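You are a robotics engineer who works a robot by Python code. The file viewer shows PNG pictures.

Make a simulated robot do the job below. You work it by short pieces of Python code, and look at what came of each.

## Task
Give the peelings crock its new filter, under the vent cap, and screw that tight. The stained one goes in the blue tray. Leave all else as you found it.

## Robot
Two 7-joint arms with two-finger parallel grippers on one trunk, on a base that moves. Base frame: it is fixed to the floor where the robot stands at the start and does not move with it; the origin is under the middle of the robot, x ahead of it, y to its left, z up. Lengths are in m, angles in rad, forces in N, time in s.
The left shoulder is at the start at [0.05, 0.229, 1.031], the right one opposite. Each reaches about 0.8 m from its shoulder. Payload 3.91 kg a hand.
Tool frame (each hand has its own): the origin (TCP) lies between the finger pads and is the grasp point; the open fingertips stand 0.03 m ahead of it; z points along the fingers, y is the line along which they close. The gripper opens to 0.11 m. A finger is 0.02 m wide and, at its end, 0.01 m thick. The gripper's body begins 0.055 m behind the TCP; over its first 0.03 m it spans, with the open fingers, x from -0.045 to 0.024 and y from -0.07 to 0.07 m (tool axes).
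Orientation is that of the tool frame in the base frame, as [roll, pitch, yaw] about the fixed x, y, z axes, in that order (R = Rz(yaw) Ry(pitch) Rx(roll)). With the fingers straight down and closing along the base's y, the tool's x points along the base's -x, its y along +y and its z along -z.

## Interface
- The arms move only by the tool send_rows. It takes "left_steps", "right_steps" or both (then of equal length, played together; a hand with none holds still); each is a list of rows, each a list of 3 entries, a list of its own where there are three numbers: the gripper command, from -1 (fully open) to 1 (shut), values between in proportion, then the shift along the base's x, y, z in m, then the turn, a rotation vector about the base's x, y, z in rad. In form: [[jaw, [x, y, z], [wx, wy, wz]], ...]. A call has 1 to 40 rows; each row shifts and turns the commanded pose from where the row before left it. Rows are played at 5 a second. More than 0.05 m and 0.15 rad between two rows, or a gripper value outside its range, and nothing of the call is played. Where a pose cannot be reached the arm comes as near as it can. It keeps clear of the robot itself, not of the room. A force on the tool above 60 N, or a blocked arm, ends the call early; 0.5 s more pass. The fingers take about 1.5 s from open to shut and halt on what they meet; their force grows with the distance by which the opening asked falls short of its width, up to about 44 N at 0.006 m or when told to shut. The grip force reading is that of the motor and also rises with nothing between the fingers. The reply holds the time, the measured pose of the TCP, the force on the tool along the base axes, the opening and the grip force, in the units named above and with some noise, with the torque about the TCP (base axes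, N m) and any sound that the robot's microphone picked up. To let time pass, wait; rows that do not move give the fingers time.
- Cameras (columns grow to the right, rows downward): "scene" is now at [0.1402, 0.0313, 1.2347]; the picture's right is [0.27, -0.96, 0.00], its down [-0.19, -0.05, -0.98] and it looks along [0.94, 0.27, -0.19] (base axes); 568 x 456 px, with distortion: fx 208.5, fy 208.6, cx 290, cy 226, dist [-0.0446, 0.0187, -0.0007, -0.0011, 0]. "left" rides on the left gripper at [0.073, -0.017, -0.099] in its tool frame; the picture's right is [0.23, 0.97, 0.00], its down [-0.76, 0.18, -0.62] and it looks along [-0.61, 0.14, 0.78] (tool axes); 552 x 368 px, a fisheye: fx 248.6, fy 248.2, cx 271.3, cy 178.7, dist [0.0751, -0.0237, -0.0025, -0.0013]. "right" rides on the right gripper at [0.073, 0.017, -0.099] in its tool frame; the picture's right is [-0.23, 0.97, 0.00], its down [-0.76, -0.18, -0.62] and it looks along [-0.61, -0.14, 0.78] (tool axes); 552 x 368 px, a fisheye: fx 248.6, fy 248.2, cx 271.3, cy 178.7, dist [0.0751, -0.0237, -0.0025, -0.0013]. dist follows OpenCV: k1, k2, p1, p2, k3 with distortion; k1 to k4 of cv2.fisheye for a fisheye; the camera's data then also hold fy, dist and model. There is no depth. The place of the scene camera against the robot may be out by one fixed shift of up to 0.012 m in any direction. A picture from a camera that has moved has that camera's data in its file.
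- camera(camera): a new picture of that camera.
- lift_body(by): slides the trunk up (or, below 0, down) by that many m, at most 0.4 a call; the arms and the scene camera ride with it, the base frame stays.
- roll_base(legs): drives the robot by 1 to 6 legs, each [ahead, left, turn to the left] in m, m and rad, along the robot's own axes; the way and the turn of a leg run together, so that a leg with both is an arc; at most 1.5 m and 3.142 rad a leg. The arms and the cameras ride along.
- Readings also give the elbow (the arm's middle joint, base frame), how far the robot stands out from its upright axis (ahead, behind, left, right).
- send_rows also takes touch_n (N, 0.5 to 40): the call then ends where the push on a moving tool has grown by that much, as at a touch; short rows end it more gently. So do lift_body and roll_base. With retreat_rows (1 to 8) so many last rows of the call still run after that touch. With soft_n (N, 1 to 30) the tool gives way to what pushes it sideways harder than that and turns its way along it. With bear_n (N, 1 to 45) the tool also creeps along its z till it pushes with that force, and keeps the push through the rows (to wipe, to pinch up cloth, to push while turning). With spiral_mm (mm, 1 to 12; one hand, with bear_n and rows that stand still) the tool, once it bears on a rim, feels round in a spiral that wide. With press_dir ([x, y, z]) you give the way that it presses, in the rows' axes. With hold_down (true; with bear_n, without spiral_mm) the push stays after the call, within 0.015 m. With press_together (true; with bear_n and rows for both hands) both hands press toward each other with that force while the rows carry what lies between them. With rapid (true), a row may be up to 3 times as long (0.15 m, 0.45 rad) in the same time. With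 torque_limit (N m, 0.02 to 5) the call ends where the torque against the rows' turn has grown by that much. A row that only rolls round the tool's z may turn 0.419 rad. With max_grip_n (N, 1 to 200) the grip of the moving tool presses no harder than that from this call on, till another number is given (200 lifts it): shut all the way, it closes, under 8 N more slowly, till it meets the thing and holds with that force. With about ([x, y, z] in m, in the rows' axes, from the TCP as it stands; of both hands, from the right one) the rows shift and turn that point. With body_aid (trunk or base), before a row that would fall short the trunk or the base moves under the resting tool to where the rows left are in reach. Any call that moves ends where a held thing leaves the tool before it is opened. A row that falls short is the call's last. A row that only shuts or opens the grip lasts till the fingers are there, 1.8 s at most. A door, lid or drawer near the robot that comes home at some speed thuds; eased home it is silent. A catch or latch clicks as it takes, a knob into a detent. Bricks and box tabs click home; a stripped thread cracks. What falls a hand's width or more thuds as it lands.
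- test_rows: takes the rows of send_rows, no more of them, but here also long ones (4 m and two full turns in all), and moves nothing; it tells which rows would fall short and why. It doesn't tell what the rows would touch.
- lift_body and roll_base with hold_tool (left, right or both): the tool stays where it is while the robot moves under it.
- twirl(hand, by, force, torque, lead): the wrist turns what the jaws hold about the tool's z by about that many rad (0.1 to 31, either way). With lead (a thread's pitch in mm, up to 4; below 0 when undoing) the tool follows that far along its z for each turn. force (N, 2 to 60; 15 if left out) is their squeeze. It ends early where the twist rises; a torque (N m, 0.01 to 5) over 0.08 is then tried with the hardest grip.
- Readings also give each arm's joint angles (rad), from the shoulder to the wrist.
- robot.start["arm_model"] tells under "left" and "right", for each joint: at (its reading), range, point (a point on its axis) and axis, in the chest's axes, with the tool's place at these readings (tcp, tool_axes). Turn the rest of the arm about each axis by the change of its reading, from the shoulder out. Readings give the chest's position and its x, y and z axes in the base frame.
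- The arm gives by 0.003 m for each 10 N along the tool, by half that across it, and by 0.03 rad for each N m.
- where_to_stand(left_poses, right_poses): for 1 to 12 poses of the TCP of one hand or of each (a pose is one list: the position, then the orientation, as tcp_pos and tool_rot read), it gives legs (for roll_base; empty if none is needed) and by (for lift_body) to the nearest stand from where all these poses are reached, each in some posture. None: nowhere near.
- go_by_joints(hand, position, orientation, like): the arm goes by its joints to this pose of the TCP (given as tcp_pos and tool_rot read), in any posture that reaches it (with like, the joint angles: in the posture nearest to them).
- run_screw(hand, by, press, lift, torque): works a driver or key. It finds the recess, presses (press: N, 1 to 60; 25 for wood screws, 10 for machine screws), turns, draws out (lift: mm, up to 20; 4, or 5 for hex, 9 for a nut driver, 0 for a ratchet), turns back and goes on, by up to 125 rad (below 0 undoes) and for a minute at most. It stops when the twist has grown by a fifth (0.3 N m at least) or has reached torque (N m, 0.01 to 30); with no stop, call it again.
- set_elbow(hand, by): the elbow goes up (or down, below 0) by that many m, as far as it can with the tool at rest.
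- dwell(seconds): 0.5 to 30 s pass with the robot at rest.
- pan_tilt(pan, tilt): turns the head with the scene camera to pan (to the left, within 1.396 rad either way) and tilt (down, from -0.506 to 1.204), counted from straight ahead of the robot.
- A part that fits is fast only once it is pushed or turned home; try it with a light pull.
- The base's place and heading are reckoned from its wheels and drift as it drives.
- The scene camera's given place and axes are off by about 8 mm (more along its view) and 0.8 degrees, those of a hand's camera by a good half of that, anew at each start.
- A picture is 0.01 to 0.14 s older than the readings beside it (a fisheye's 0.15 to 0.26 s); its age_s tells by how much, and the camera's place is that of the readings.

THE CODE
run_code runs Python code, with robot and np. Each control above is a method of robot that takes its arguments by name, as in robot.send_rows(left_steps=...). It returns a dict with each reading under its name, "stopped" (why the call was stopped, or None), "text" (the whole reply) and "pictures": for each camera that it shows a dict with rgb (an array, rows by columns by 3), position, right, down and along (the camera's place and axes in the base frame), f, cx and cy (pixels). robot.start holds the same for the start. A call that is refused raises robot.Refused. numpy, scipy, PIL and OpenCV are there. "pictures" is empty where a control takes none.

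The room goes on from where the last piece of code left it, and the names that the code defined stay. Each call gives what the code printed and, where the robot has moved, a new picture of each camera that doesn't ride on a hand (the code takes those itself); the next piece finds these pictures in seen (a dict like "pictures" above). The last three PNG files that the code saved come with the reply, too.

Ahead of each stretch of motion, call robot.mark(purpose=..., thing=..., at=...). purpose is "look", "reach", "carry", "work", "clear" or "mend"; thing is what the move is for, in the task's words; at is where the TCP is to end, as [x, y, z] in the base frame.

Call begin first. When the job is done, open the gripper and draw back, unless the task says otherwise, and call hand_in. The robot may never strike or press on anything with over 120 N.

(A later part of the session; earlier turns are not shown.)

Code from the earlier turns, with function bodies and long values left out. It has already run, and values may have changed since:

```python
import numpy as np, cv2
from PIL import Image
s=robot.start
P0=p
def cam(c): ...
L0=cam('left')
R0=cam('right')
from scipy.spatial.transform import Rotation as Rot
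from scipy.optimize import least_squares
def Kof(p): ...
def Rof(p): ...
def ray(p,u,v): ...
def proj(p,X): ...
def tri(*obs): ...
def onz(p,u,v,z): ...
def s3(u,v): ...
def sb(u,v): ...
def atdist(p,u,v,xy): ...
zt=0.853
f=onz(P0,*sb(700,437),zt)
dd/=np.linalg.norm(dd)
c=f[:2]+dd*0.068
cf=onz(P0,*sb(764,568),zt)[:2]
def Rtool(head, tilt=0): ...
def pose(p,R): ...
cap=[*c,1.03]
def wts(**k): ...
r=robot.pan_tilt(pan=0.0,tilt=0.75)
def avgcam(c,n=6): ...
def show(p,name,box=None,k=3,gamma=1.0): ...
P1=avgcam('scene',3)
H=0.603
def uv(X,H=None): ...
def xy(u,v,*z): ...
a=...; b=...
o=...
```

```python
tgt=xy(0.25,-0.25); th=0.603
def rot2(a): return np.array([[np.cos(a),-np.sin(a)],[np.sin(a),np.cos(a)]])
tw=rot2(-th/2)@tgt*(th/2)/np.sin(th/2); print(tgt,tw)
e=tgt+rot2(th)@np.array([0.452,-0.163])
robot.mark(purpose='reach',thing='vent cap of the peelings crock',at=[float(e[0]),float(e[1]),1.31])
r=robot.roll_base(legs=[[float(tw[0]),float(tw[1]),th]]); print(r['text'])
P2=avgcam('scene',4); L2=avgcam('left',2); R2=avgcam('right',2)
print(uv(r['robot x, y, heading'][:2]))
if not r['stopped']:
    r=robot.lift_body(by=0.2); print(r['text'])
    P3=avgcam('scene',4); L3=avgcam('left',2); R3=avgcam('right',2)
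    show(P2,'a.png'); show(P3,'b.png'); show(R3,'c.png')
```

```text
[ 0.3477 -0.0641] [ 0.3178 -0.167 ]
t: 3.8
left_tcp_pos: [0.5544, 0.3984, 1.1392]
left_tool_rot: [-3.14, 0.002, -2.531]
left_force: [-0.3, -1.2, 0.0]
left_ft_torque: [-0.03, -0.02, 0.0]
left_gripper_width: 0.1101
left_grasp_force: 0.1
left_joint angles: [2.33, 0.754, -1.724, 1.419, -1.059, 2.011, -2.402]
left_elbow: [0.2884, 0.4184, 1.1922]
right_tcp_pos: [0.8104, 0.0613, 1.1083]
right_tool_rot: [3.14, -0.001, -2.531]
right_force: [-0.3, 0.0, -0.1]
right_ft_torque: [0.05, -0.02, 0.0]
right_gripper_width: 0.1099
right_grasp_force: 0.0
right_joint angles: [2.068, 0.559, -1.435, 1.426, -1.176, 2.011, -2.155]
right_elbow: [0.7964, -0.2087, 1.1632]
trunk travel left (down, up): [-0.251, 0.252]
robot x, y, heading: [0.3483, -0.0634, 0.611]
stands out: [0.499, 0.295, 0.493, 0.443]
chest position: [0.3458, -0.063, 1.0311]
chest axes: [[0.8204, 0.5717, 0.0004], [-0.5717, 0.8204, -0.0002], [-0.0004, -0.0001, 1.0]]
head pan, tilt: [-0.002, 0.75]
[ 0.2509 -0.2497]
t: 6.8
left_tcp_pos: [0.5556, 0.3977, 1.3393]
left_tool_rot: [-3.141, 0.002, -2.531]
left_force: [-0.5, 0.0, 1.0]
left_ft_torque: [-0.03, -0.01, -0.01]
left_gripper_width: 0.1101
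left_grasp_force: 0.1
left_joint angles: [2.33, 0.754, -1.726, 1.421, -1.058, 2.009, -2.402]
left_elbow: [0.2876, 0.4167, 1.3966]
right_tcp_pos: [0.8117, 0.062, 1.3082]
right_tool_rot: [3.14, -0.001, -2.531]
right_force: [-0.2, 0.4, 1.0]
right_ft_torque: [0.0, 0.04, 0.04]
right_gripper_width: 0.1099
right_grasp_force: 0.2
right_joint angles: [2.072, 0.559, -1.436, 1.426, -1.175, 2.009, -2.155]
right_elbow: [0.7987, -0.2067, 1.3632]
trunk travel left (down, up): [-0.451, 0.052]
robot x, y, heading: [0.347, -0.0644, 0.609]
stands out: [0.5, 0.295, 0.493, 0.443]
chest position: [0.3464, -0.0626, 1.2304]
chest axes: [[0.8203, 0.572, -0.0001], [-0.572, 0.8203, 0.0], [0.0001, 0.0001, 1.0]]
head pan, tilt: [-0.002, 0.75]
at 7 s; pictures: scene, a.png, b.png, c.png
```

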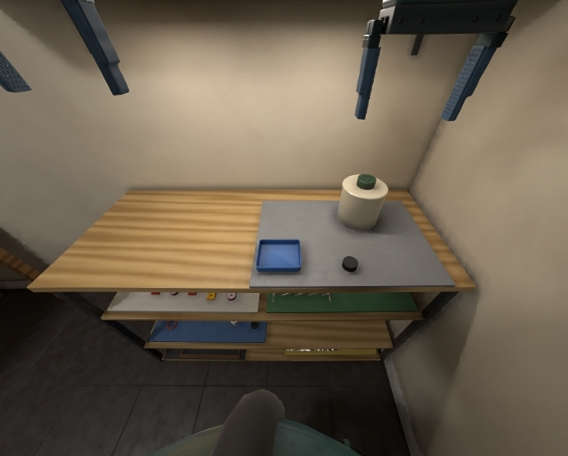

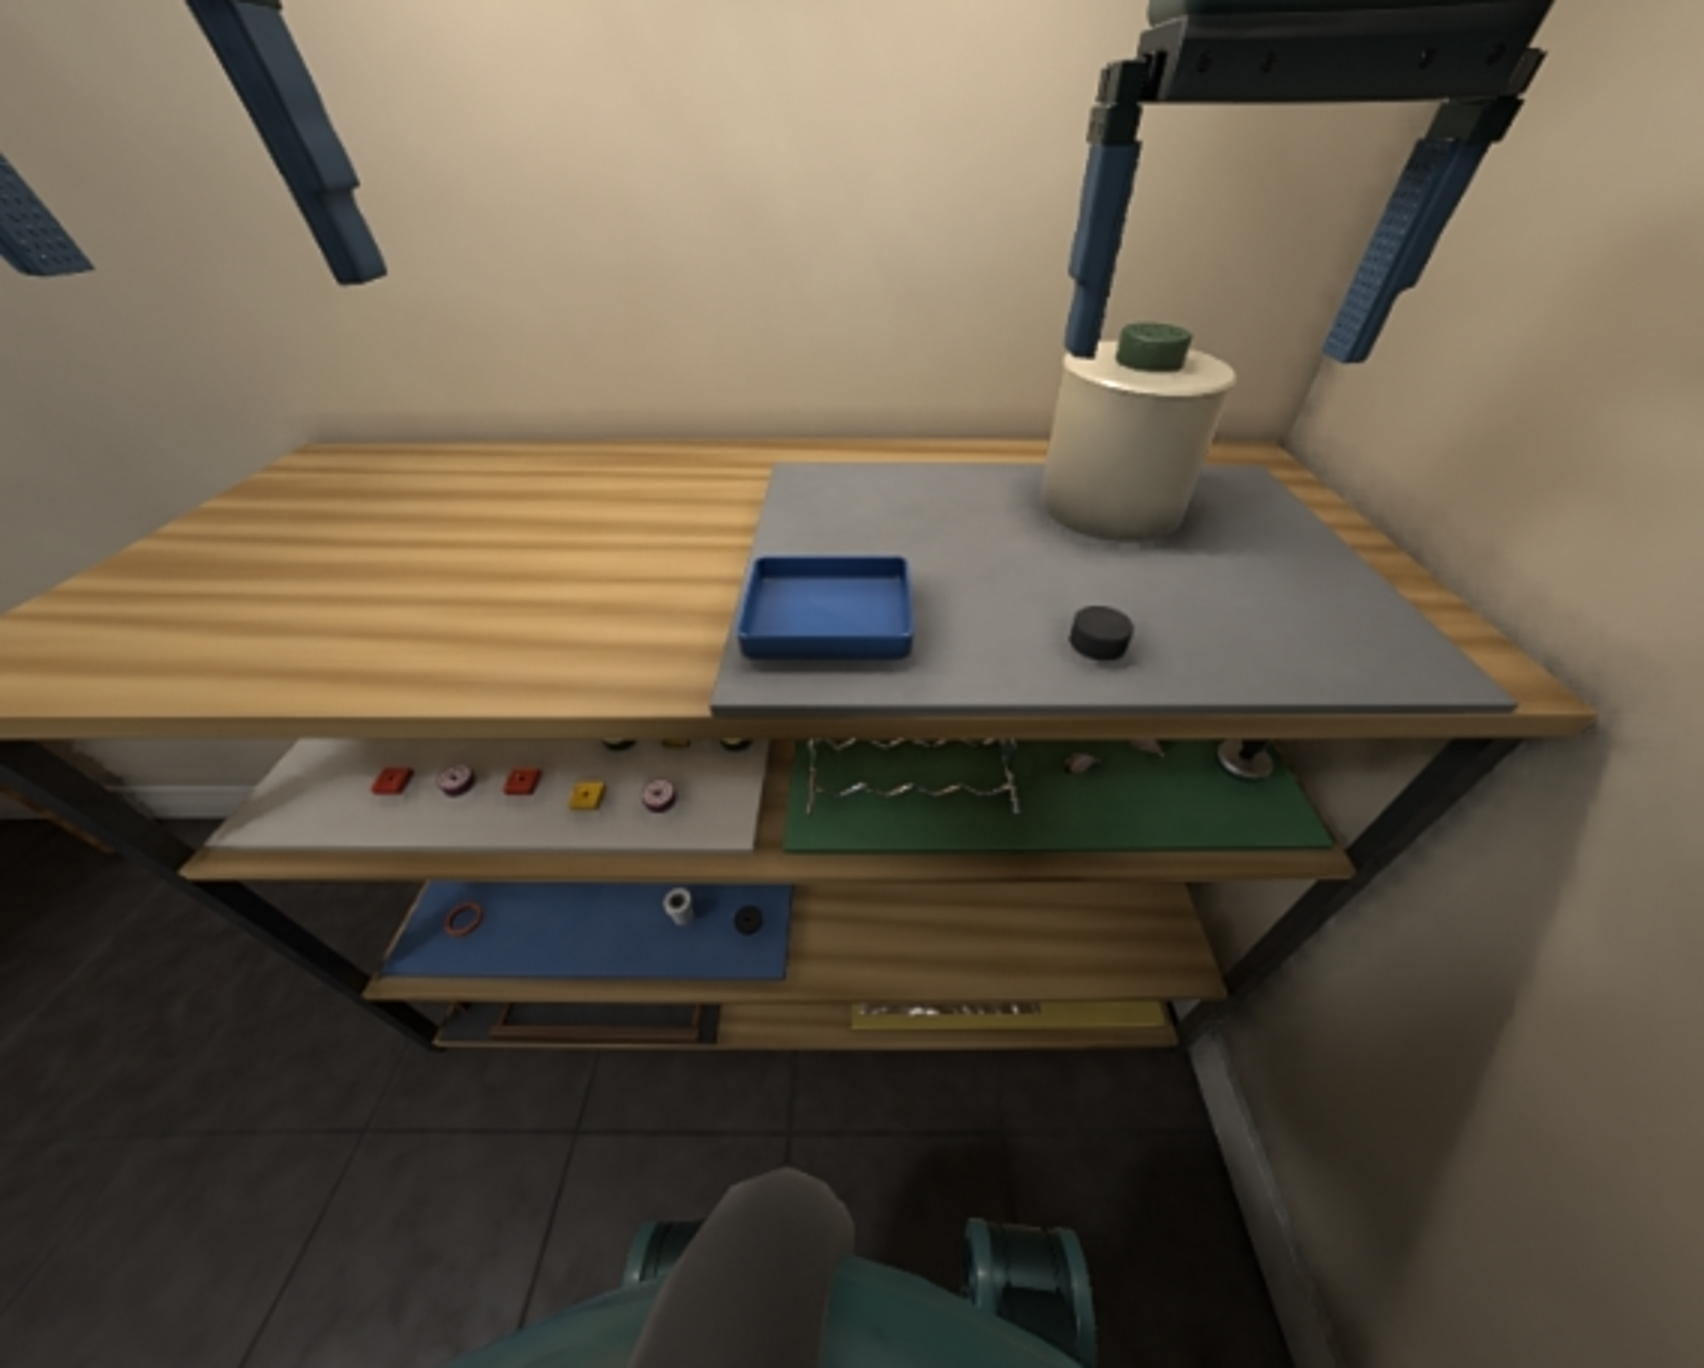

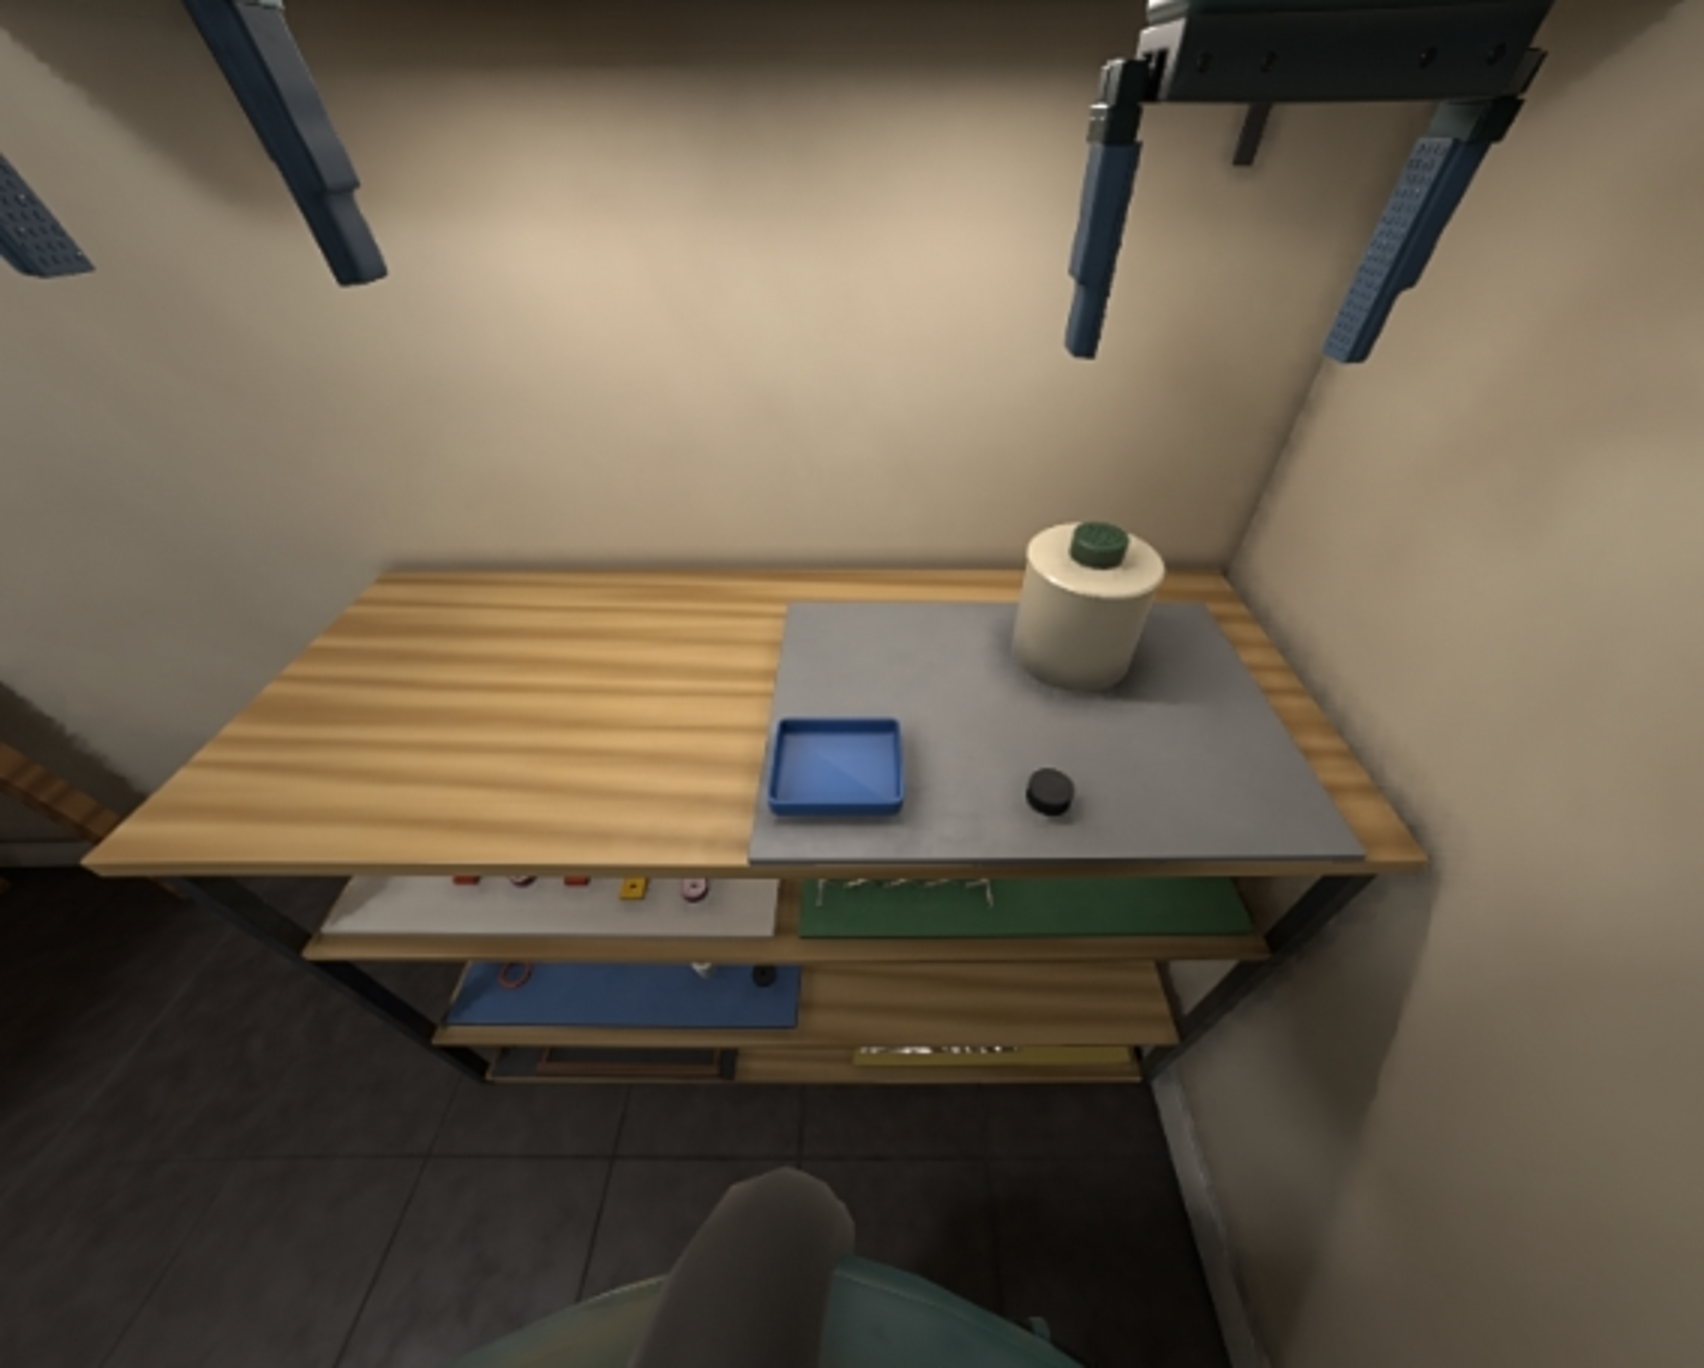

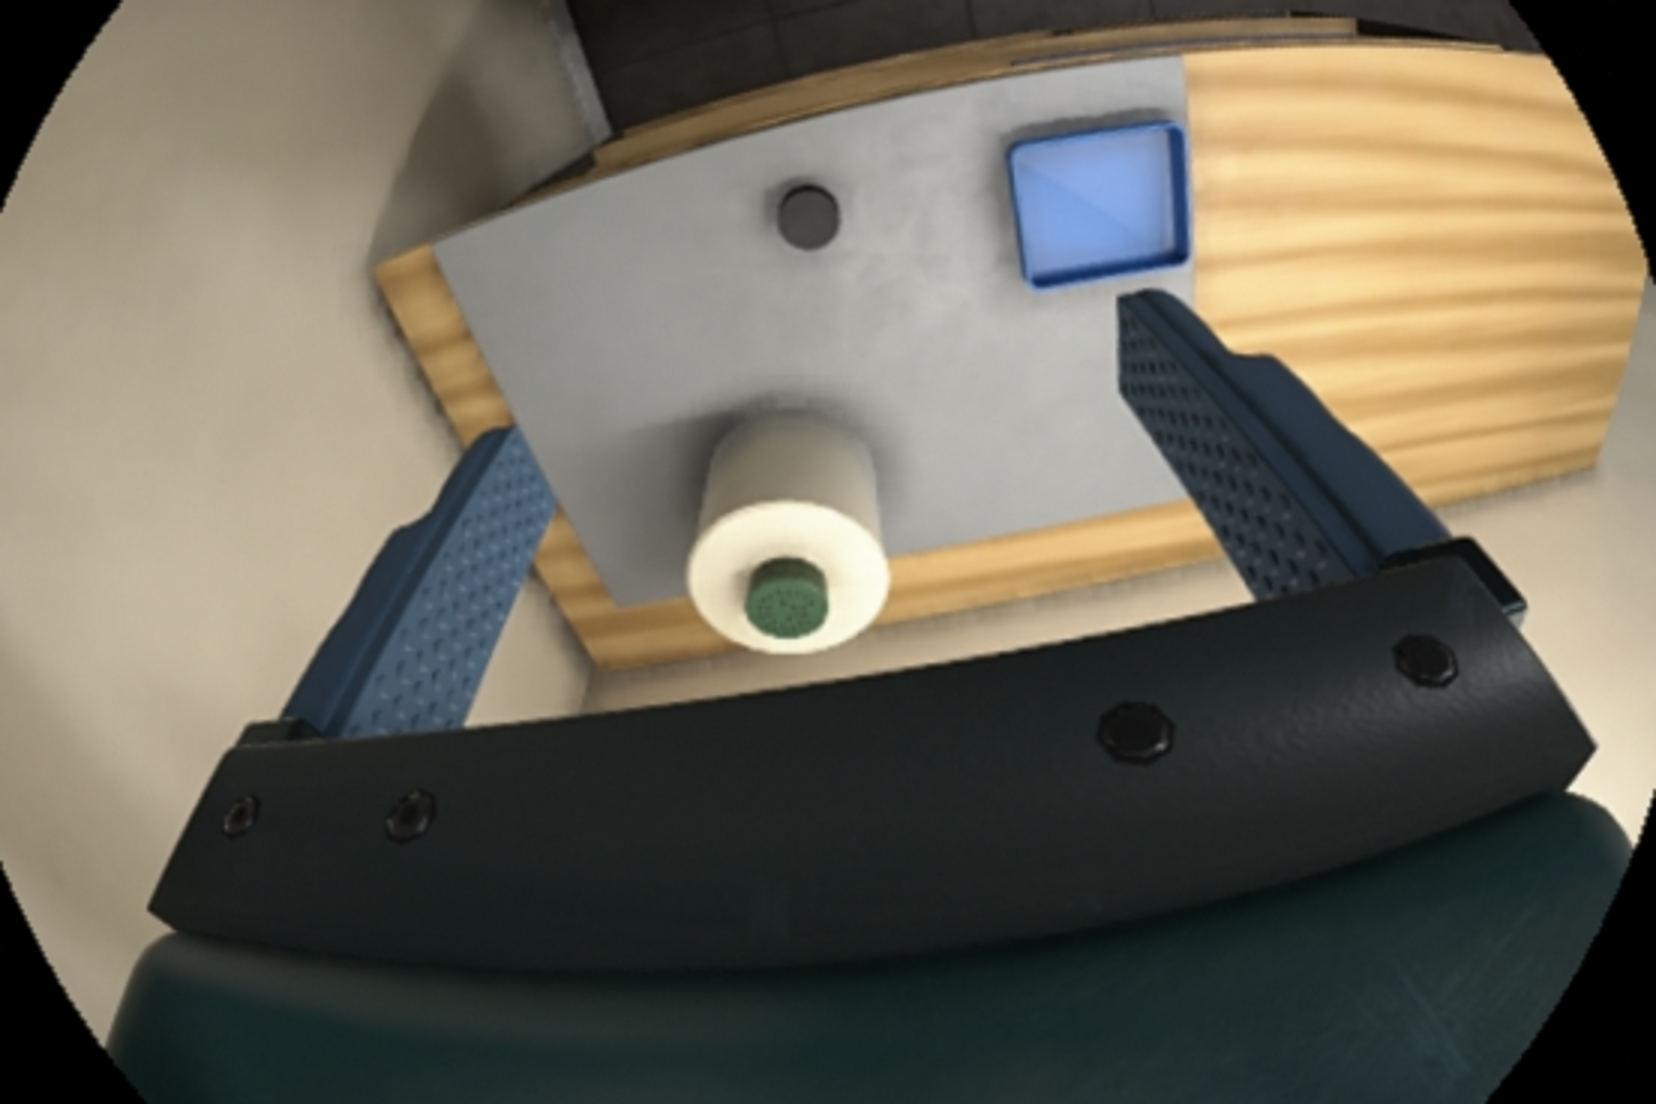

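```python
show(R2,'a.png'); show(L2,'b.png'); show(L3,'c.png'); r3=r
```

```text
at 7 s; pictures: a.png, b.png, c.png
```

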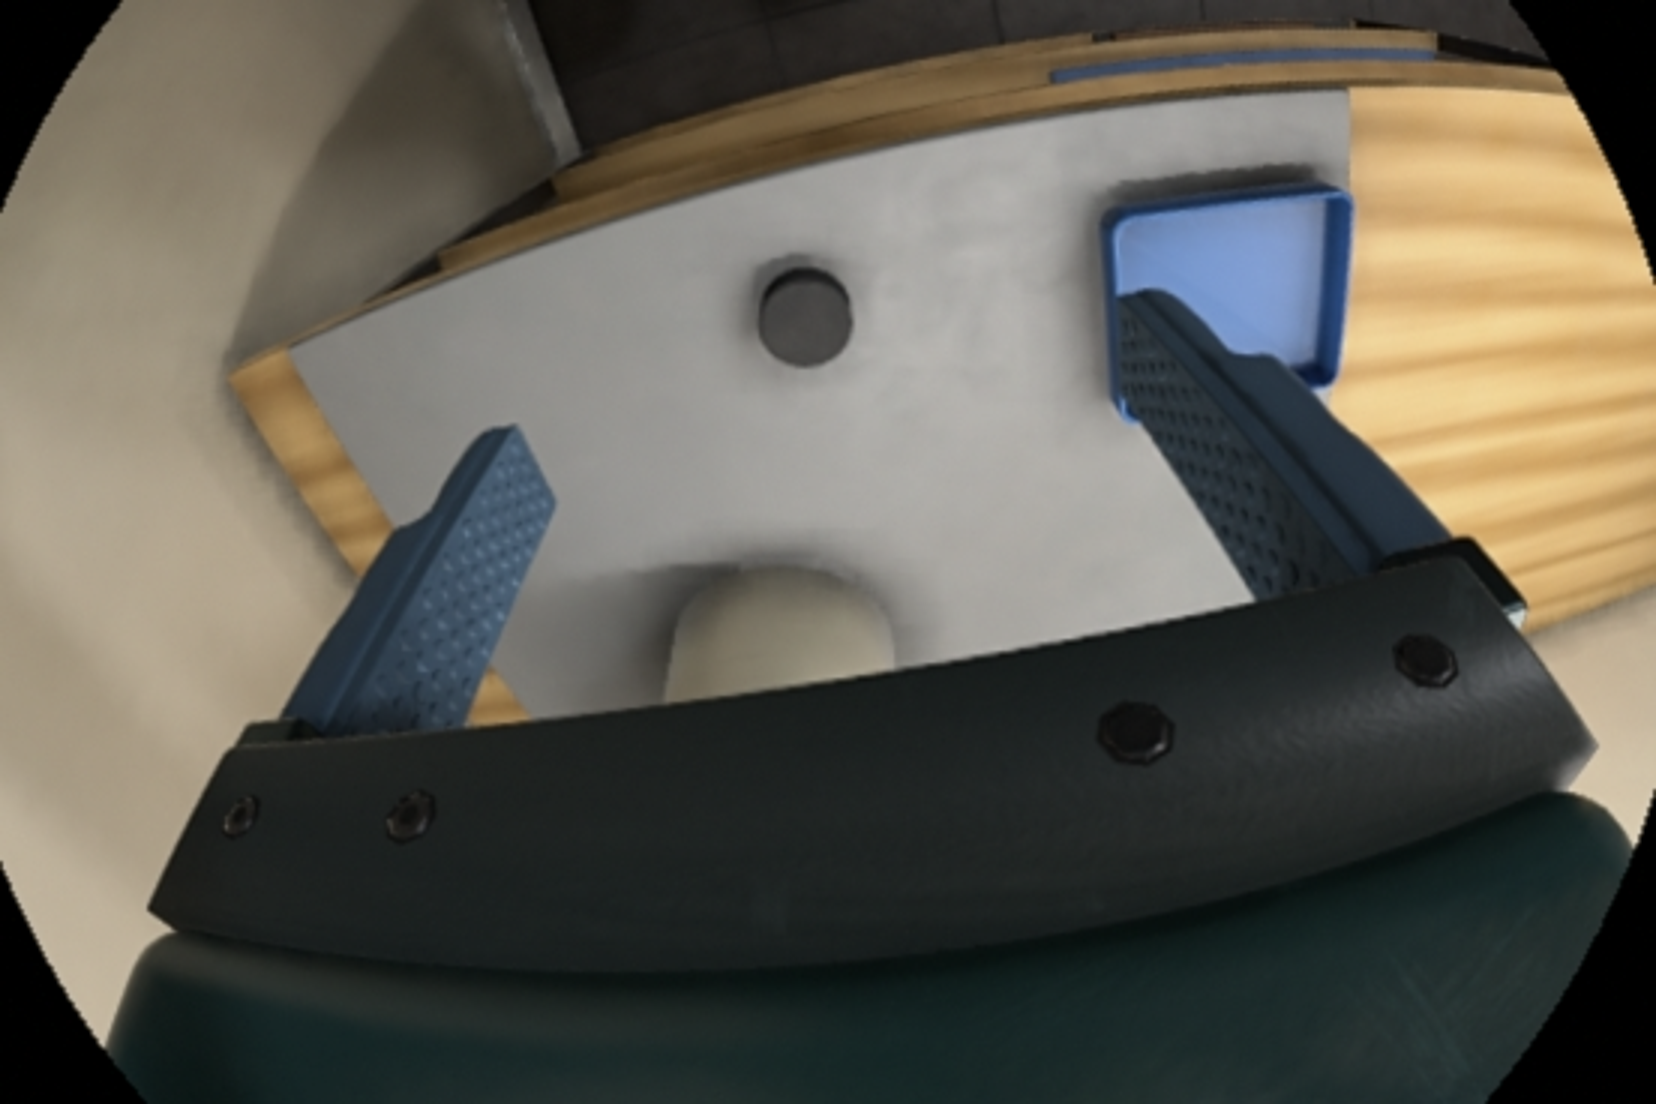

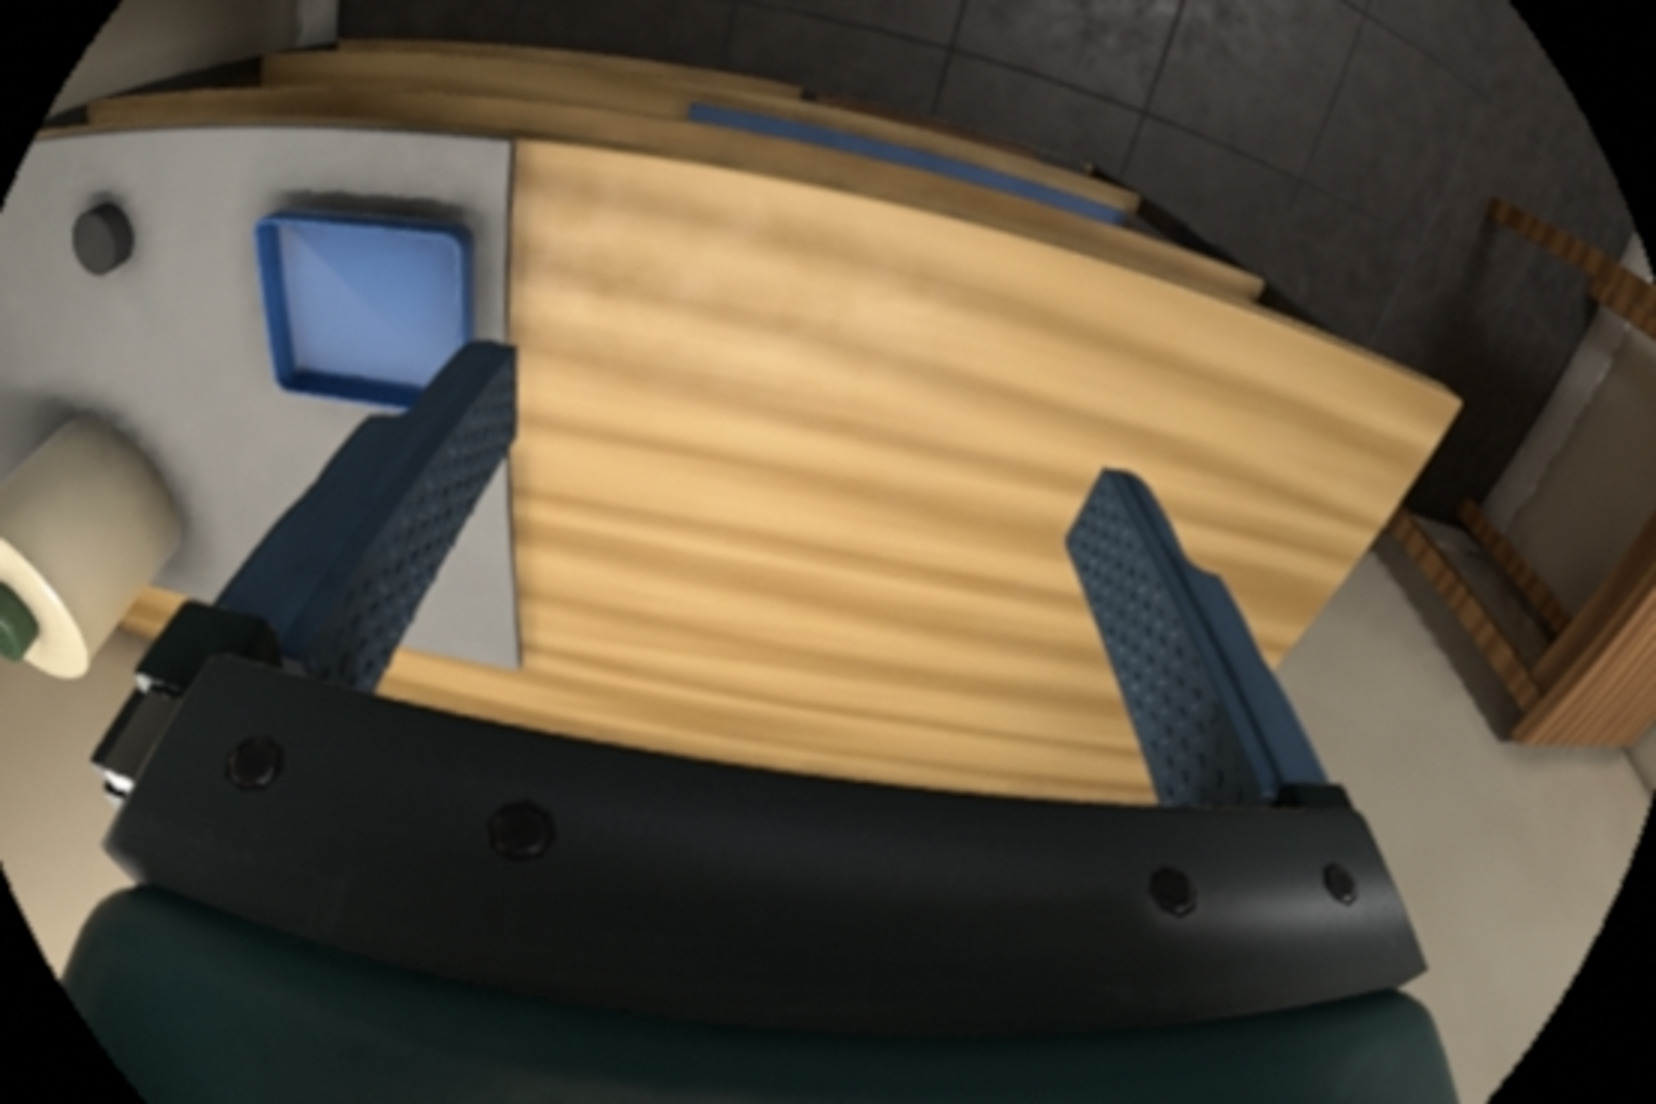

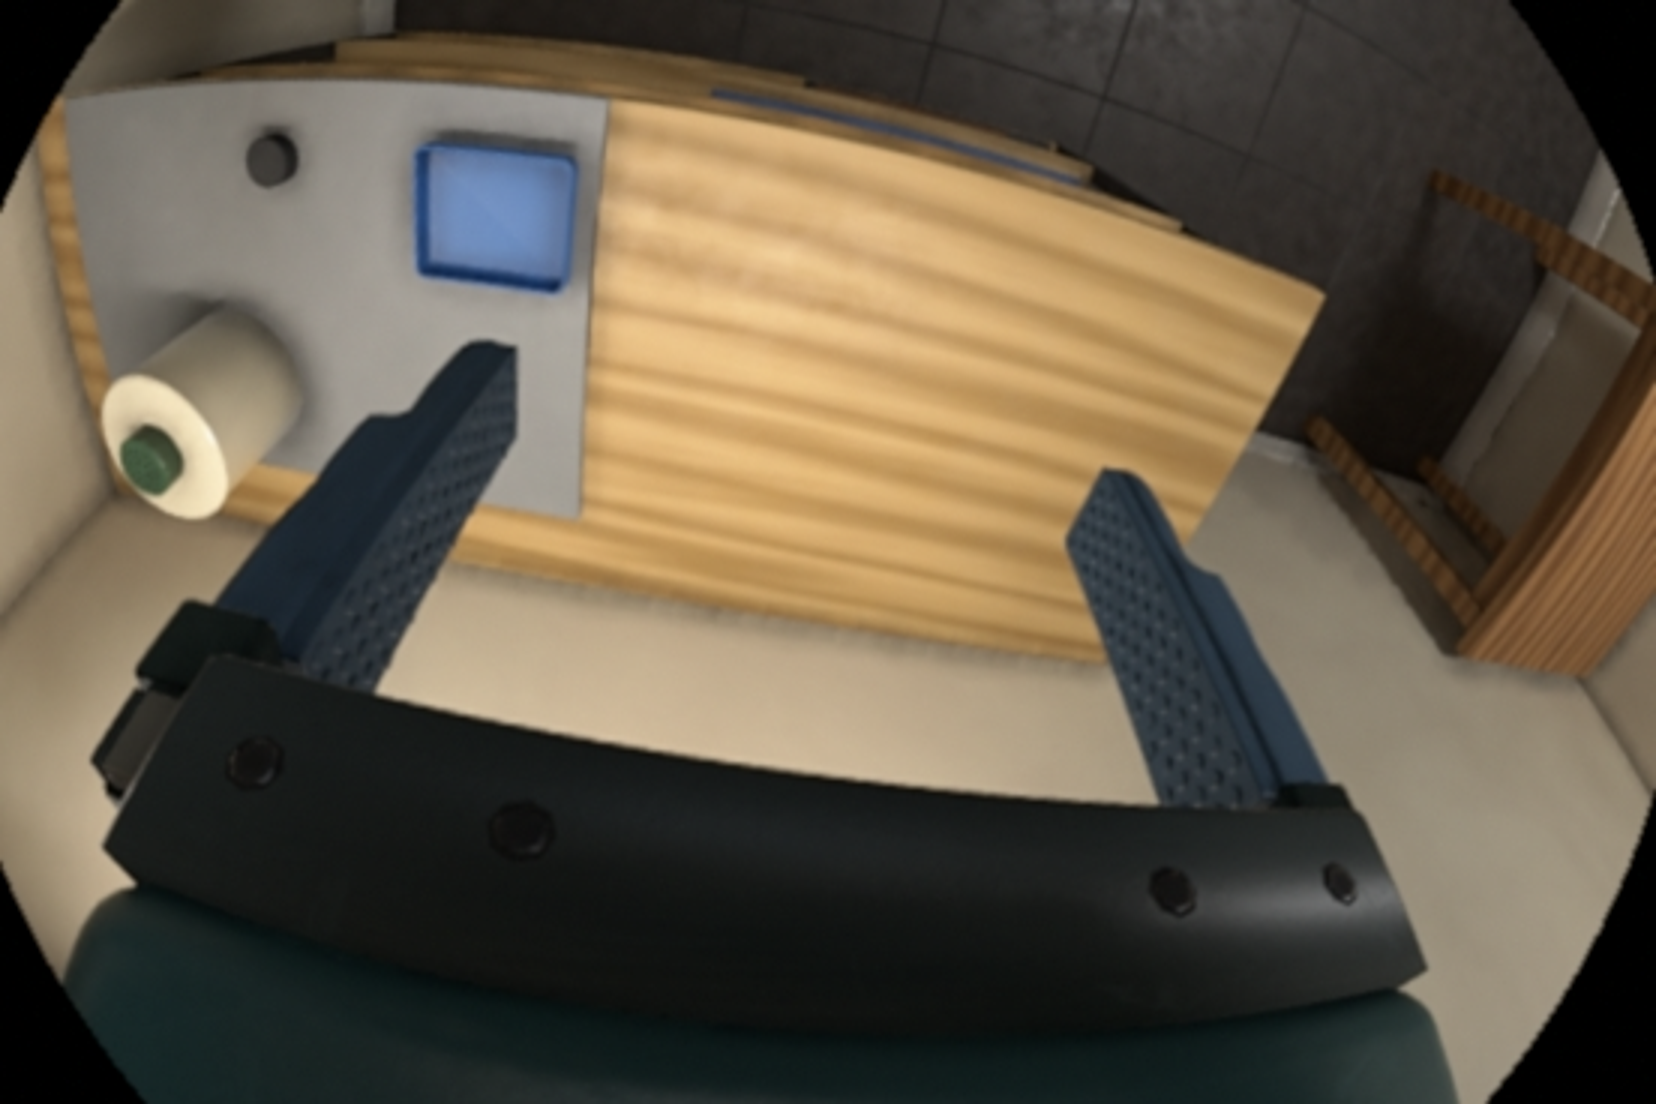

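```python
def corr(p,e):
    q=dict(p); R=Rof(p); U,_,Vt=np.linalg.svd(R); R=U@Vt
    q['position']=np.array(p['position'])+R@e[:3]; R=R@Rot.from_rotvec(e[3:6]).as_matrix()
    q['right'],q['down'],q['along']=R.T; return q
def Rt(r,h): return Rot.from_euler('xyz',r[h+'_tool_rot'])
def intool(p,r,h):
    q=dict(p); R=Rt(r,h).as_matrix(); q['position']=R.T@(p['position']-np.array(r[h+'_tcp_pos']))
    for k in('right','down','along'): q[k]=R.T@p[k]
    return q
LT=intool(L3,r3,'left'); RT=intool(R3,r3,'right')
print(LT['position'],RT['position'],intool(L0,s,'left')['position'],intool(R0,s,'right')['position'])
obs=[
('s',P2,dict(mFL=(712,707),mFR=(1516,705),mBL=(773,464),mBR=(1263,466),tFR=(1596,715),tBR=(1281,444),tBL=(305,445),fil=(1102,623),cap=(1156,335))),
('s',P3,dict(mFL=(750,859),mFR=(1365,854),mBL=(789,603),mBR=(1204,604),tFR=(1427,858),tBR=(1224,572),tBL=(382,573),tFL=(82,860),fil=(1051,786),cap=(1101,537))),
('r',R2,dict(mFL=(1348,91),mFR=(289,350),tFR=(229,378),fil=(806,323))),
('r',R3,dict(mFL=(1183,57),mFR=(433,246),tFR=(375,268),mBR=(617,606),tBR=(597,668),tBL=(1597,465),fil=(808,219),cap=(786,607))),
('l',L2,dict(mFL=(511,143),mBL=(520,668),tFL=(1462,403),fil=(95,242))),
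('l',L3,dict(mFL=(608,101),mFR=(66,101),mBL=(580,517),tFL=(1326,295),fil=(267,161),cap=(144,464))),
]
tobs=[('r',RT,[(516,425),(556,499),(1117,297),(1119,388)],[(240,815),(411,815),(1136,733),(1426,660)]),
      ('l',LT,[(517,347),(517,438),(1103,468),(1066,541)],[(255,762),(521,829),(1173,891),(1340,883)])]
names=['mFL','mFR','mBL','mBR','tFR','tBR','tBL','tFL','fil','cap']
X0=np.array([tri(*[(p,*s3(*d[n])) for _,p,d in obs if n in d])[0] for n in names])
def res(x):
    E=dict(s=x[:6],r=x[6:12],l=x[12:18]); g=x[18:26]; X=dict(zip(names,x[26:].reshape(-1,3))); o=[]
    for c,p,d in obs:
        q=corr(p,E[c])
        for n,u in d.items(): o+=list((proj(q,X[n])[0]-s3(*u))/0.6)
    w,zt_=g[:2]
    for c,p,a,b in tobs:
        q=corr(p,E[c])
        o+=list(((proj(q,[[w,-.055,zt_],[-w,-.055,zt_],[w,.055,zt_],[-w,.055,zt_]])-[s3(*u) for u in a])/0.8).ravel())
        o+=list(((proj(q,[[g[2],-g[3],g[4]],[g[5],-g[6],g[7]],[g[5],g[6],g[7]],[g[2],g[3],g[4]]])-[s3(*u) for u in b])/0.8).ravel())
    o+=[(zt_-.03)/.001,(w-.01)/.002,(g[2]-.024)/.005,(g[5]-g[2])/.001]
    o+=list(E['s']/[.01,.01,.014,.014,.014,.014])+list(E['r']/[.004,.004,.005,.008,.008,.008])+list(E['l']/[.004,.004,.005,.008,.008,.008])
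    o+=[(X[n][2]-X['mFL'][2])/.001 for n in('mFR','mBL','mBR')]+[(X[n][2]-X['tFL'][2])/.001 for n in('tFR','tBL','tBR')]
    return np.array(o)
sol=least_squares(res,np.r_[np.zeros(18),.01,.03,.024,.06,-.06,.024,.035,-.06,X0.ravel()],loss='soft_l1',x_scale=.01)
x=sol.x; E=dict(scene=x[:6],right=x[6:12],left=x[12:18]); print(E,x[18:26]); print(np.round(res(x),1))
for n,X in zip(names,x[26:].reshape(-1,3)): print(n,X,uv(X))
q=corr(P2,E['scene'])
for a in [(1188,1050),(1240,1215),(1285,1360),(435,1050)]: print('floor',uv(onz(q,*s3(*a),0)))
for a in [(970,1220),(1070,1230),(1095,1340),(643,1224)]: print('wheel',uv(onz(q,*s3(*a),0.1))-[.251,-.25,0])
for z in (0.05,0.1,0.15): print('low shelf',uv(onz(q,*s3(800,1048),z)))
for z in (0.7,0.9,1.05): print('chest',uv(onz(q,*s3(790,1167),z))-[.251,-.25,0],uv(onz(q,*s3(850,1258),z))-[.251,-.25,0])
```

```text
[ 0.0724 -0.0165 -0.0995] [ 0.0747  0.0176 -0.0982] [ 0.0731 -0.0181 -0.0977] [ 0.0733  0.017  -0.0987]
{'scene': array([ 0.0132, -0.0015,  0.0196, -0.004 , -0.0146, -0.0128]), 'right': array([ 0.0005,  0.0058,  0.0174,  0.0109, -0.0003, -0.0031]), 'left': array([-0.0001, -0.0053,  0.0122,  0.004 , -0.0024, -0.0034])} [ 0.0091  0.0297  0.0219  0.0455 -0.0628  0.0216  0.0251 -0.0627]
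[-0.6 -0.2 -0.3 -0.4  0.5  0.1  0.2  0.5  0.1 -0.7 -0.2 -0.  -1.  -0.5
  0.6  0.8  0.3  0.  -0.5 -0.4  0.1 -0.4 -0.1  0.1 -0.1 -0.1  0.1  0.1
 -0.2  0.4  0.9 -0.3  0.3  0.6  0.1  0.1 -0.   0.5 -0.5  0.1  0.6  0.1
  0.8 -1.   0.1 -0.5 -0.4 -0.3 -0.9 -0.4 -0.7  0.5  0.2  0.2 -0.4  0.2
 -0.3 -0.3  0.9  0.1  0.3 -0.2 -0.4  0.6  0.4 -0.1  0.1  0.  -0.1  1.4
  0.4 -1.1 -0.9 -0.9 -0.1  0.2  0.2  0.3 -0.3  0.  -0.2  0.5  0.6 -0.3
  0.   0.7  0.3  0.   0.4  0.8 -0.1 -0.1 -0.3  0.2 -0.  -0.3 -0.1  0.1
  0.9  0.1  0.4 -1.4  0.5  0.2  0.  -0.3 -0.2 -0.1  0.   0.1 -0.3  0.
 -0.2  0.2 -0.3 -0.5 -0.4 -0.3  1.3 -0.2  1.4 -0.3 -1.  -0.9  0.1  1.4
  3.5  1.4 -0.  -0.4 -0.  -1.3  2.4  0.5 -0.3 -0.4 -0.2  0.2  0.1 -0.
 -0.2  0.1]
mFL [0.6538 0.2779 0.8477] [ 0.6961 -0.1419  0.8477]
mFR [ 0.9938 -0.1897  0.8475] [ 0.711  -0.7198  0.8475]
mBL [0.9719 0.5091 0.8479] [ 1.0893 -0.1318  0.8479]
mBR [1.3102 0.042  0.8478] [ 1.103  -0.7084  0.8478]
tFR [ 1.0331 -0.2435  0.8372] [ 0.7128 -0.7865  0.8372]
tBR [1.4279 0.0389 0.8373] [ 1.1982 -0.7777  0.8373]
tBL [0.6796 1.0777 0.837 ] [1.1709 0.5022 0.837 ]
tFL [0.2825 0.7905 0.8372] [0.6809 0.4909 0.8372]
fil [0.8756 0.0828 0.8695] [ 0.7681 -0.4283  0.8695]
cap [1.0952 0.1536 1.0146] [ 0.9892 -0.4946  1.0146]
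floor [ 0.7286 -0.7882  0.    ]
floor [ 0.5147 -0.7906  0.    ]
floor [ 0.3782 -0.7887  0.    ]
floor [0.6979 0.4811 0.    ]
wheel [ 0.242  -0.1389  0.1   ]
wheel [ 0.2343 -0.2678  0.1   ]
wheel [ 0.137 -0.277  0.1  ]
wheel [0.2278 0.2874 0.1   ]
low shelf [ 0.707  -0.1397  0.05  ]
low shelf [ 0.6929 -0.1452  0.1   ]
low shelf [ 0.6787 -0.1507  0.15  ]
chest [0.2076 0.0383 0.7   ] [0.168  0.0005 0.7   ]
chest [0.1791 0.0167 0.9   ] [ 0.1567 -0.0047  0.9   ]
chest [0.1578 0.0005 1.05  ] [ 0.1483 -0.0086  1.05  ]
at 7 s; pictures: none, as the robot has not moved
```

```python
AM=s['arm_model']
def fk(h,q):
    m=AM[h]; R=np.eye(3); t=np.zeros(3); pts=[]
    for i in range(7):
        p=np.array(m['point'][i]); a=np.array(m['axis'][i]); a=a/np.linalg.norm(a)
        pts.append(R@p+t)
        Ri=Rot.from_rotvec(a*(q[i]-m['at'][i])).as_matrix()
        t=t+R@(p-Ri@p); R=R@Ri
    return R@np.array(m['tcp'])+t, Rot.from_matrix(R@np.array(m['tool_axes']).T), np.array(pts)
def ik(h,p,R,q0,chest):
    cp,hd=chest; Rc=Rot.from_euler('z',hd); pc=Rc.inv().apply(np.array(p)-cp); Rr=Rc.inv()*R
    rg=np.array(AM[h]['range']); q0=np.clip(q0,rg[:,0]+1e-4,rg[:,1]-1e-4)
    def f(q):
        a,b,_=fk(h,q); return np.r_[(a-pc)*100,(b*Rr.inv()).as_rotvec()*20,(q-q0)*.3]
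    so=least_squares(f,q0,bounds=(rg[:,0],rg[:,1])); a,b,pts=fk(h,so.x)
    return so.x,np.linalg.norm(a-pc),Rc.apply(pts)+cp
from scipy.spatial.transform import Slerp
def simpath(h,q,wps,chest,n=8):
    cp,hd=chest; Rc=Rot.from_euler('z',hd); a,b,_=fk(h,q); p0=Rc.apply(a)+cp; R0_=Rc*b
    for nm,p,R in wps:
        sl=Slerp([0,1],Rot.concatenate([R0_,R]))
        for t in np.linspace(0,1,n+1)[1:]:
            q,e,pts=ik(h,p0+(p-p0)*t,sl(t),q,chest)
        print(nm,np.round(q,2),'err',round(e,4),'elbow',np.round(uv(pts[3]),3),'wrist',np.round(uv(pts[5]),3))
        p0,R0_=p,R
    return q
chestF=(xy(0.435,-0.32,1.23),0.615)
for hd in (-0.65,-0.85,-1.05):
  print(hd)
  simpath('left',np.array(r3['left_joint angles']),[('hold',xy(0.989-0.085*np.cos(hd),-0.495-0.085*np.sin(hd),1.012),Rtool(H+hd,1.03)),
     ('old',xy(0.98,-0.487,1.03),Rtool(H-0.6,0.37)),('tray',xy(0.81,-0.22,0.89),Rtool(H-0.6,0.37)),('new',xy(0.76,-0.42,0.89),Rtool(H-0.6,0.37))],chestF)
simpath('right',np.array(r3['right_joint angles']),[('pre',xy(0.989,-0.495,1.10),Rtool(H)),('cap',xy(0.989,-0.495,1.025),Rtool(H)),('away',xy(1.02,-0.65,1.07),Rtool(H))],chestF)
q=corr(P0,E['scene'])
for a in [(1140,412),(1140,422),(1060,443)]:
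    o,d=ray(q,*s3(*a)); o=uv(o); d=uv(d); print('shelf',[o+d*(v-o[1])/d[1] for v in(-0.75,-0.79)])
print(uv(tri((q,*s3(976,505)),(corr(P3,E['scene']),*s3(1243,164)))[0]))
```

```text
-0.65
hold [ 1.5   0.15 -1.89  1.77 -2.82  0.92 -1.59] err 0.0 elbow [ 0.79  -0.059  1.203] wrist [ 0.792 -0.345  1.11 ]
old [ 1.59 -0.26 -1.71  0.89 -1.66  1.16 -2.56] err 0.0 elbow [ 0.778 -0.187  1.234] wrist [ 0.923 -0.448  1.207]
tray [ 1.46  0.67 -2.05  2.14 -2.33  0.98 -2.01] err 0.0 elbow [0.731 0.091 1.192] wrist [ 0.753 -0.181  1.067]
new [ 1.32  0.01 -1.9   1.85 -2.29  1.25 -1.73] err 0.0 elbow [ 0.781 -0.102  1.146] wrist [ 0.703 -0.381  1.067]
-0.85
hold [ 1.41  0.28 -1.77  1.74 -2.73  0.67 -1.94] err 0.0 elbow [ 0.78  -0.019  1.178] wrist [ 0.825 -0.309  1.11 ]
old [ 1.58 -0.26 -1.69  0.89 -1.69  1.17 -2.56] err 0.0 elbow [ 0.778 -0.186  1.231] wrist [ 0.923 -0.448  1.207]
tray [ 1.43  0.68 -2.02  2.14 -2.33  1.   -2.03] err 0.0 elbow [0.729 0.094 1.187] wrist [ 0.753 -0.181  1.067]
new [ 1.3   0.02 -1.89  1.85 -2.3   1.27 -1.74] err 0.0 elbow [ 0.779 -0.1    1.14 ] wrist [ 0.703 -0.381  1.067]
-1.05
hold [ 1.41  0.34 -1.75  1.65 -2.37  0.41 -2.41] err 0.0 elbow [ 0.775 -0.002  1.178] wrist [ 0.866 -0.28   1.11 ]
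old [ 1.59 -0.26 -1.7   0.89 -1.68  1.16 -2.56] err 0.0 elbow [ 0.778 -0.186  1.232] wrist [ 0.923 -0.448  1.207]
tray [ 1.45  0.67 -2.04  2.14 -2.33  0.99 -2.02] err 0.0 elbow [0.73  0.092 1.19 ] wrist [ 0.753 -0.181  1.067]
new [ 1.31  0.02 -1.9   1.85 -2.3   1.26 -1.74] err 0.0 elbow [ 0.78  -0.101  1.143] wrist [ 0.703 -0.381  1.067]
pre [ 1.71  0.55 -1.61  1.31 -1.46  1.64 -2.37] err 0.0 elbow [ 0.761 -0.69   1.268] wrist [ 0.989 -0.495  1.29 ]
cap [ 1.59  0.56 -1.66  1.33 -1.53  1.5  -2.36] err 0.0 elbow [ 0.763 -0.692  1.235] wrist [ 0.989 -0.495  1.215]
away [ 1.66  0.73 -1.64  1.09 -1.51  1.6  -2.78] err 0.0 elbow [ 0.733 -0.738  1.251] wrist [ 1.02 -0.65  1.26]
shelf [array([ 0.9544, -0.75  ,  1.444 ]), array([ 1.002 , -0.79  ,  1.4564])]
shelf [array([ 0.9527, -0.75  ,  1.4295]), array([ 1.0003, -0.79  ,  1.4412])]
shelf [array([ 1.1564, -0.75  ,  1.4302]), array([ 1.216 , -0.79  ,  1.4419])]
[ 1.2028 -0.6143  1.3194]
at 7 s; pictures: none, as the robot has not moved
```

```python
def jaw(w): return float(np.clip(1-2*w/0.11,-1,1))
ST=r3
def P(h): return np.array(ST[h+'_tcp_pos'])
def Rr(h): return Rt(ST,h)
def ease(n):
    t=np.linspace(0,1,n+1); return np.diff(0.5*t+0.5*(3*t**2-2*t**3))
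def seg(j,dp,dw,n=None,vmax=0.035,wmax=0.12,eased=True):
    dp=np.array(dp,float); dw=np.array(dw,float)
    if n is None: n=int(max(2,np.ceil(1.25*np.linalg.norm(dp)/vmax),np.ceil(1.25*np.linalg.norm(dw)/wmax)))
    return [[j,(dp*f).tolist(),(dw*f).tolist()] for f in (ease(n) if eased else np.ones(n)/n)]
def to(h,j,p,R=None,**k):
    return seg(j,np.array(p)-P(h),(R*Rr(h).inv()).as_rotvec() if R is not None else np.zeros(3),**k)
def still(j,n): return [[j,[0,0,0],[0,0,0]] for _ in range(n)]
def send(**k):
    global ST
    ST=robot.send_rows(**k); return ST
def test(**k):
    try: print(robot.test_rows(**k)['text'])
    except Exception as e: print('ERR',e)
D=xy(0.435,-0.32,0)-np.r_[r3['chest position'][:2],0]
hd=-0.75
pL=xy(0.989-0.14*np.cos(hd),-0.495-0.14*np.sin(hd),1.05)-D; RL=Rtool(H+hd,1.03)
pR=xy(0.985,-0.495,1.10)-D
ls=to('left',jaw(0.06),pL,RL,n=20); rs=seg(jaw(0.09),pR-P('right'),[0,0,-5.25],n=20)
test(left_steps=ls,right_steps=rs)
test(left_steps=to('left',0,xy(0.98,-0.487,1.03)-D,Rtool(H-0.6,0.37),n=20),right_steps=to('right',0,xy(1.05,-0.63,1.09)-D,Rtool(H+0.2),n=20))
test(left_steps=to('left',0,xy(0.983,-0.49,1.03)-D,Rtool(H-0.6,0.28),n=20),right_steps=to('right',0,xy(1.05,-0.63,1.09)-D,Rtool(H+0.2),n=20))
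```

```text
every row is in reach
right hand would fall short: row 20 (row 20: joint 7 at its end (1 is at the shoulder); short by 0.006 m and 0.0 rad; another posture of the arm reaches the last pose; with body_aid the robot looks for a place from which the rows are in reach)
right hand would fall short: row 20 (row 20: joint 7 at its end (1 is at the shoulder); short by 0.006 m and 0.0 rad; another posture of the arm reaches the last pose; with body_aid the robot looks for a place from which the rows are in reach)
at 7 s; pictures: scene
```

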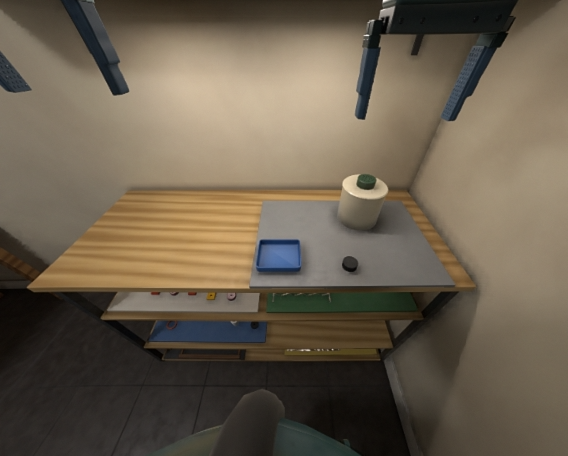

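```python
def fl(p): return [float(v) for v in p]
def brief(r=None):
    r=r or ST
    for h in('left','right'):
        print(h,'uv',uv(r[h+'_tcp_pos']),'rot',r[h+'_tool_rot'],'F',r[h+'_force'],'T',r[h+'_ft_torque'],'w',r[h+'_gripper_width'],'g',r[h+'_grasp_force'],'\n   q',r[h+'_joint angles'],'elbow',uv(r[h+'_elbow']))
    print('t',r['t'],'stopped',r['stopped'],'out',r['stands out'],'chest',uv(r['chest position']),r['robot x, y, heading'][2])
    known=('t:','left_','right_','trunk travel','robot x','stands out','chest ','head pan')
    for l in r['text'].splitlines():
        if not l.startswith(known): print('>>',l)
robot.mark(purpose='reach',thing='vent cap of the peelings crock',at=fl(pR+D))
send(left_steps=ls,right_steps=rs); brief(); r4=ST
P4=avgcam('scene',4); L4=avgcam('left',4); R4=avgcam('right',4)
show(L4,'a.png',k=2); show(R4,'b.png',k=2); show(P4,'c.png',k=2)
```

```text
Traceback (most recent call last):
  File "code13", line 12, in <module>
    send(left_steps=ls,right_steps=rs); brief(); r4=ST
    ~~~~^^^^^^^^^^^^^^^^^^^^^^^^^^^^^^
  File "code12", line 17, in send
    ST=robot.send_rows(**k); return ST
Refused: row 2 steps farther than a row can; nothing moved
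at 7 s; pictures: scene
```

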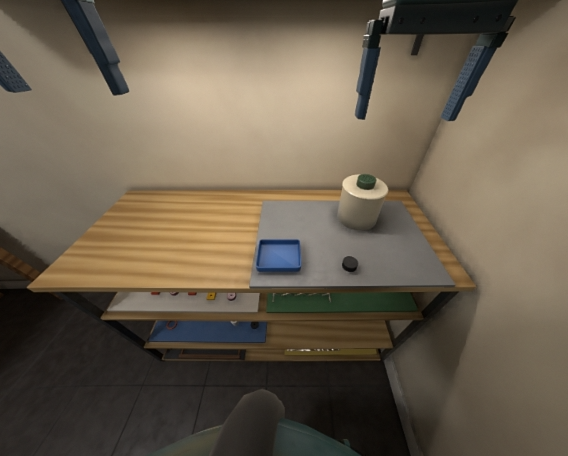

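```python
ls=to('left',jaw(0.06),pL,RL,n=23); rs=seg(jaw(0.09),pR-P('right'),[0,0,-5.25],n=23)
send(left_steps=ls,right_steps=rs,rapid=True); brief(); r4=ST
P4=avgcam('scene',4); L4=avgcam('left',4); R4=avgcam('right',4)
show(L4,'a.png',k=3); show(R4,'b.png',k=3); show(P4,'c.png',k=2)
```

```text
left uv [ 0.7012 -0.3273  1.0494] rot [-3.139, 1.029, 2.999] F [0.8, -0.9, -0.5] T [0.0, 0.01, -0.02] w 0.0603 g 0.0 
   q [1.606, 0.354, -1.887, 2.039, -2.78, 0.888, -1.634] elbow [0.5946 0.0714 1.2357]
right uv [ 0.7992 -0.4242  1.1009] rot [3.141, -0.001, -1.505] F [-0.8, -0.3, 0.5] T [0.01, 0.01, 0.01] w 0.09 g 0.0 
   q [2.096, 0.419, -2.272, 1.332, -0.974, 1.286, 2.766] elbow [ 0.5586 -0.5909  1.3663]
t 11.9 stopped None out [0.608, 0.295, 0.38, 0.416] chest [ 0.2497 -0.248   1.2308] 0.609
>> left joints allow a turn about the tool's z of: [1.745, -5.76]
>> right joints allow a turn about the tool's z of: [0.349, -5.76]
at 12 s; pictures: scene, a.png, b.png, c.png
```

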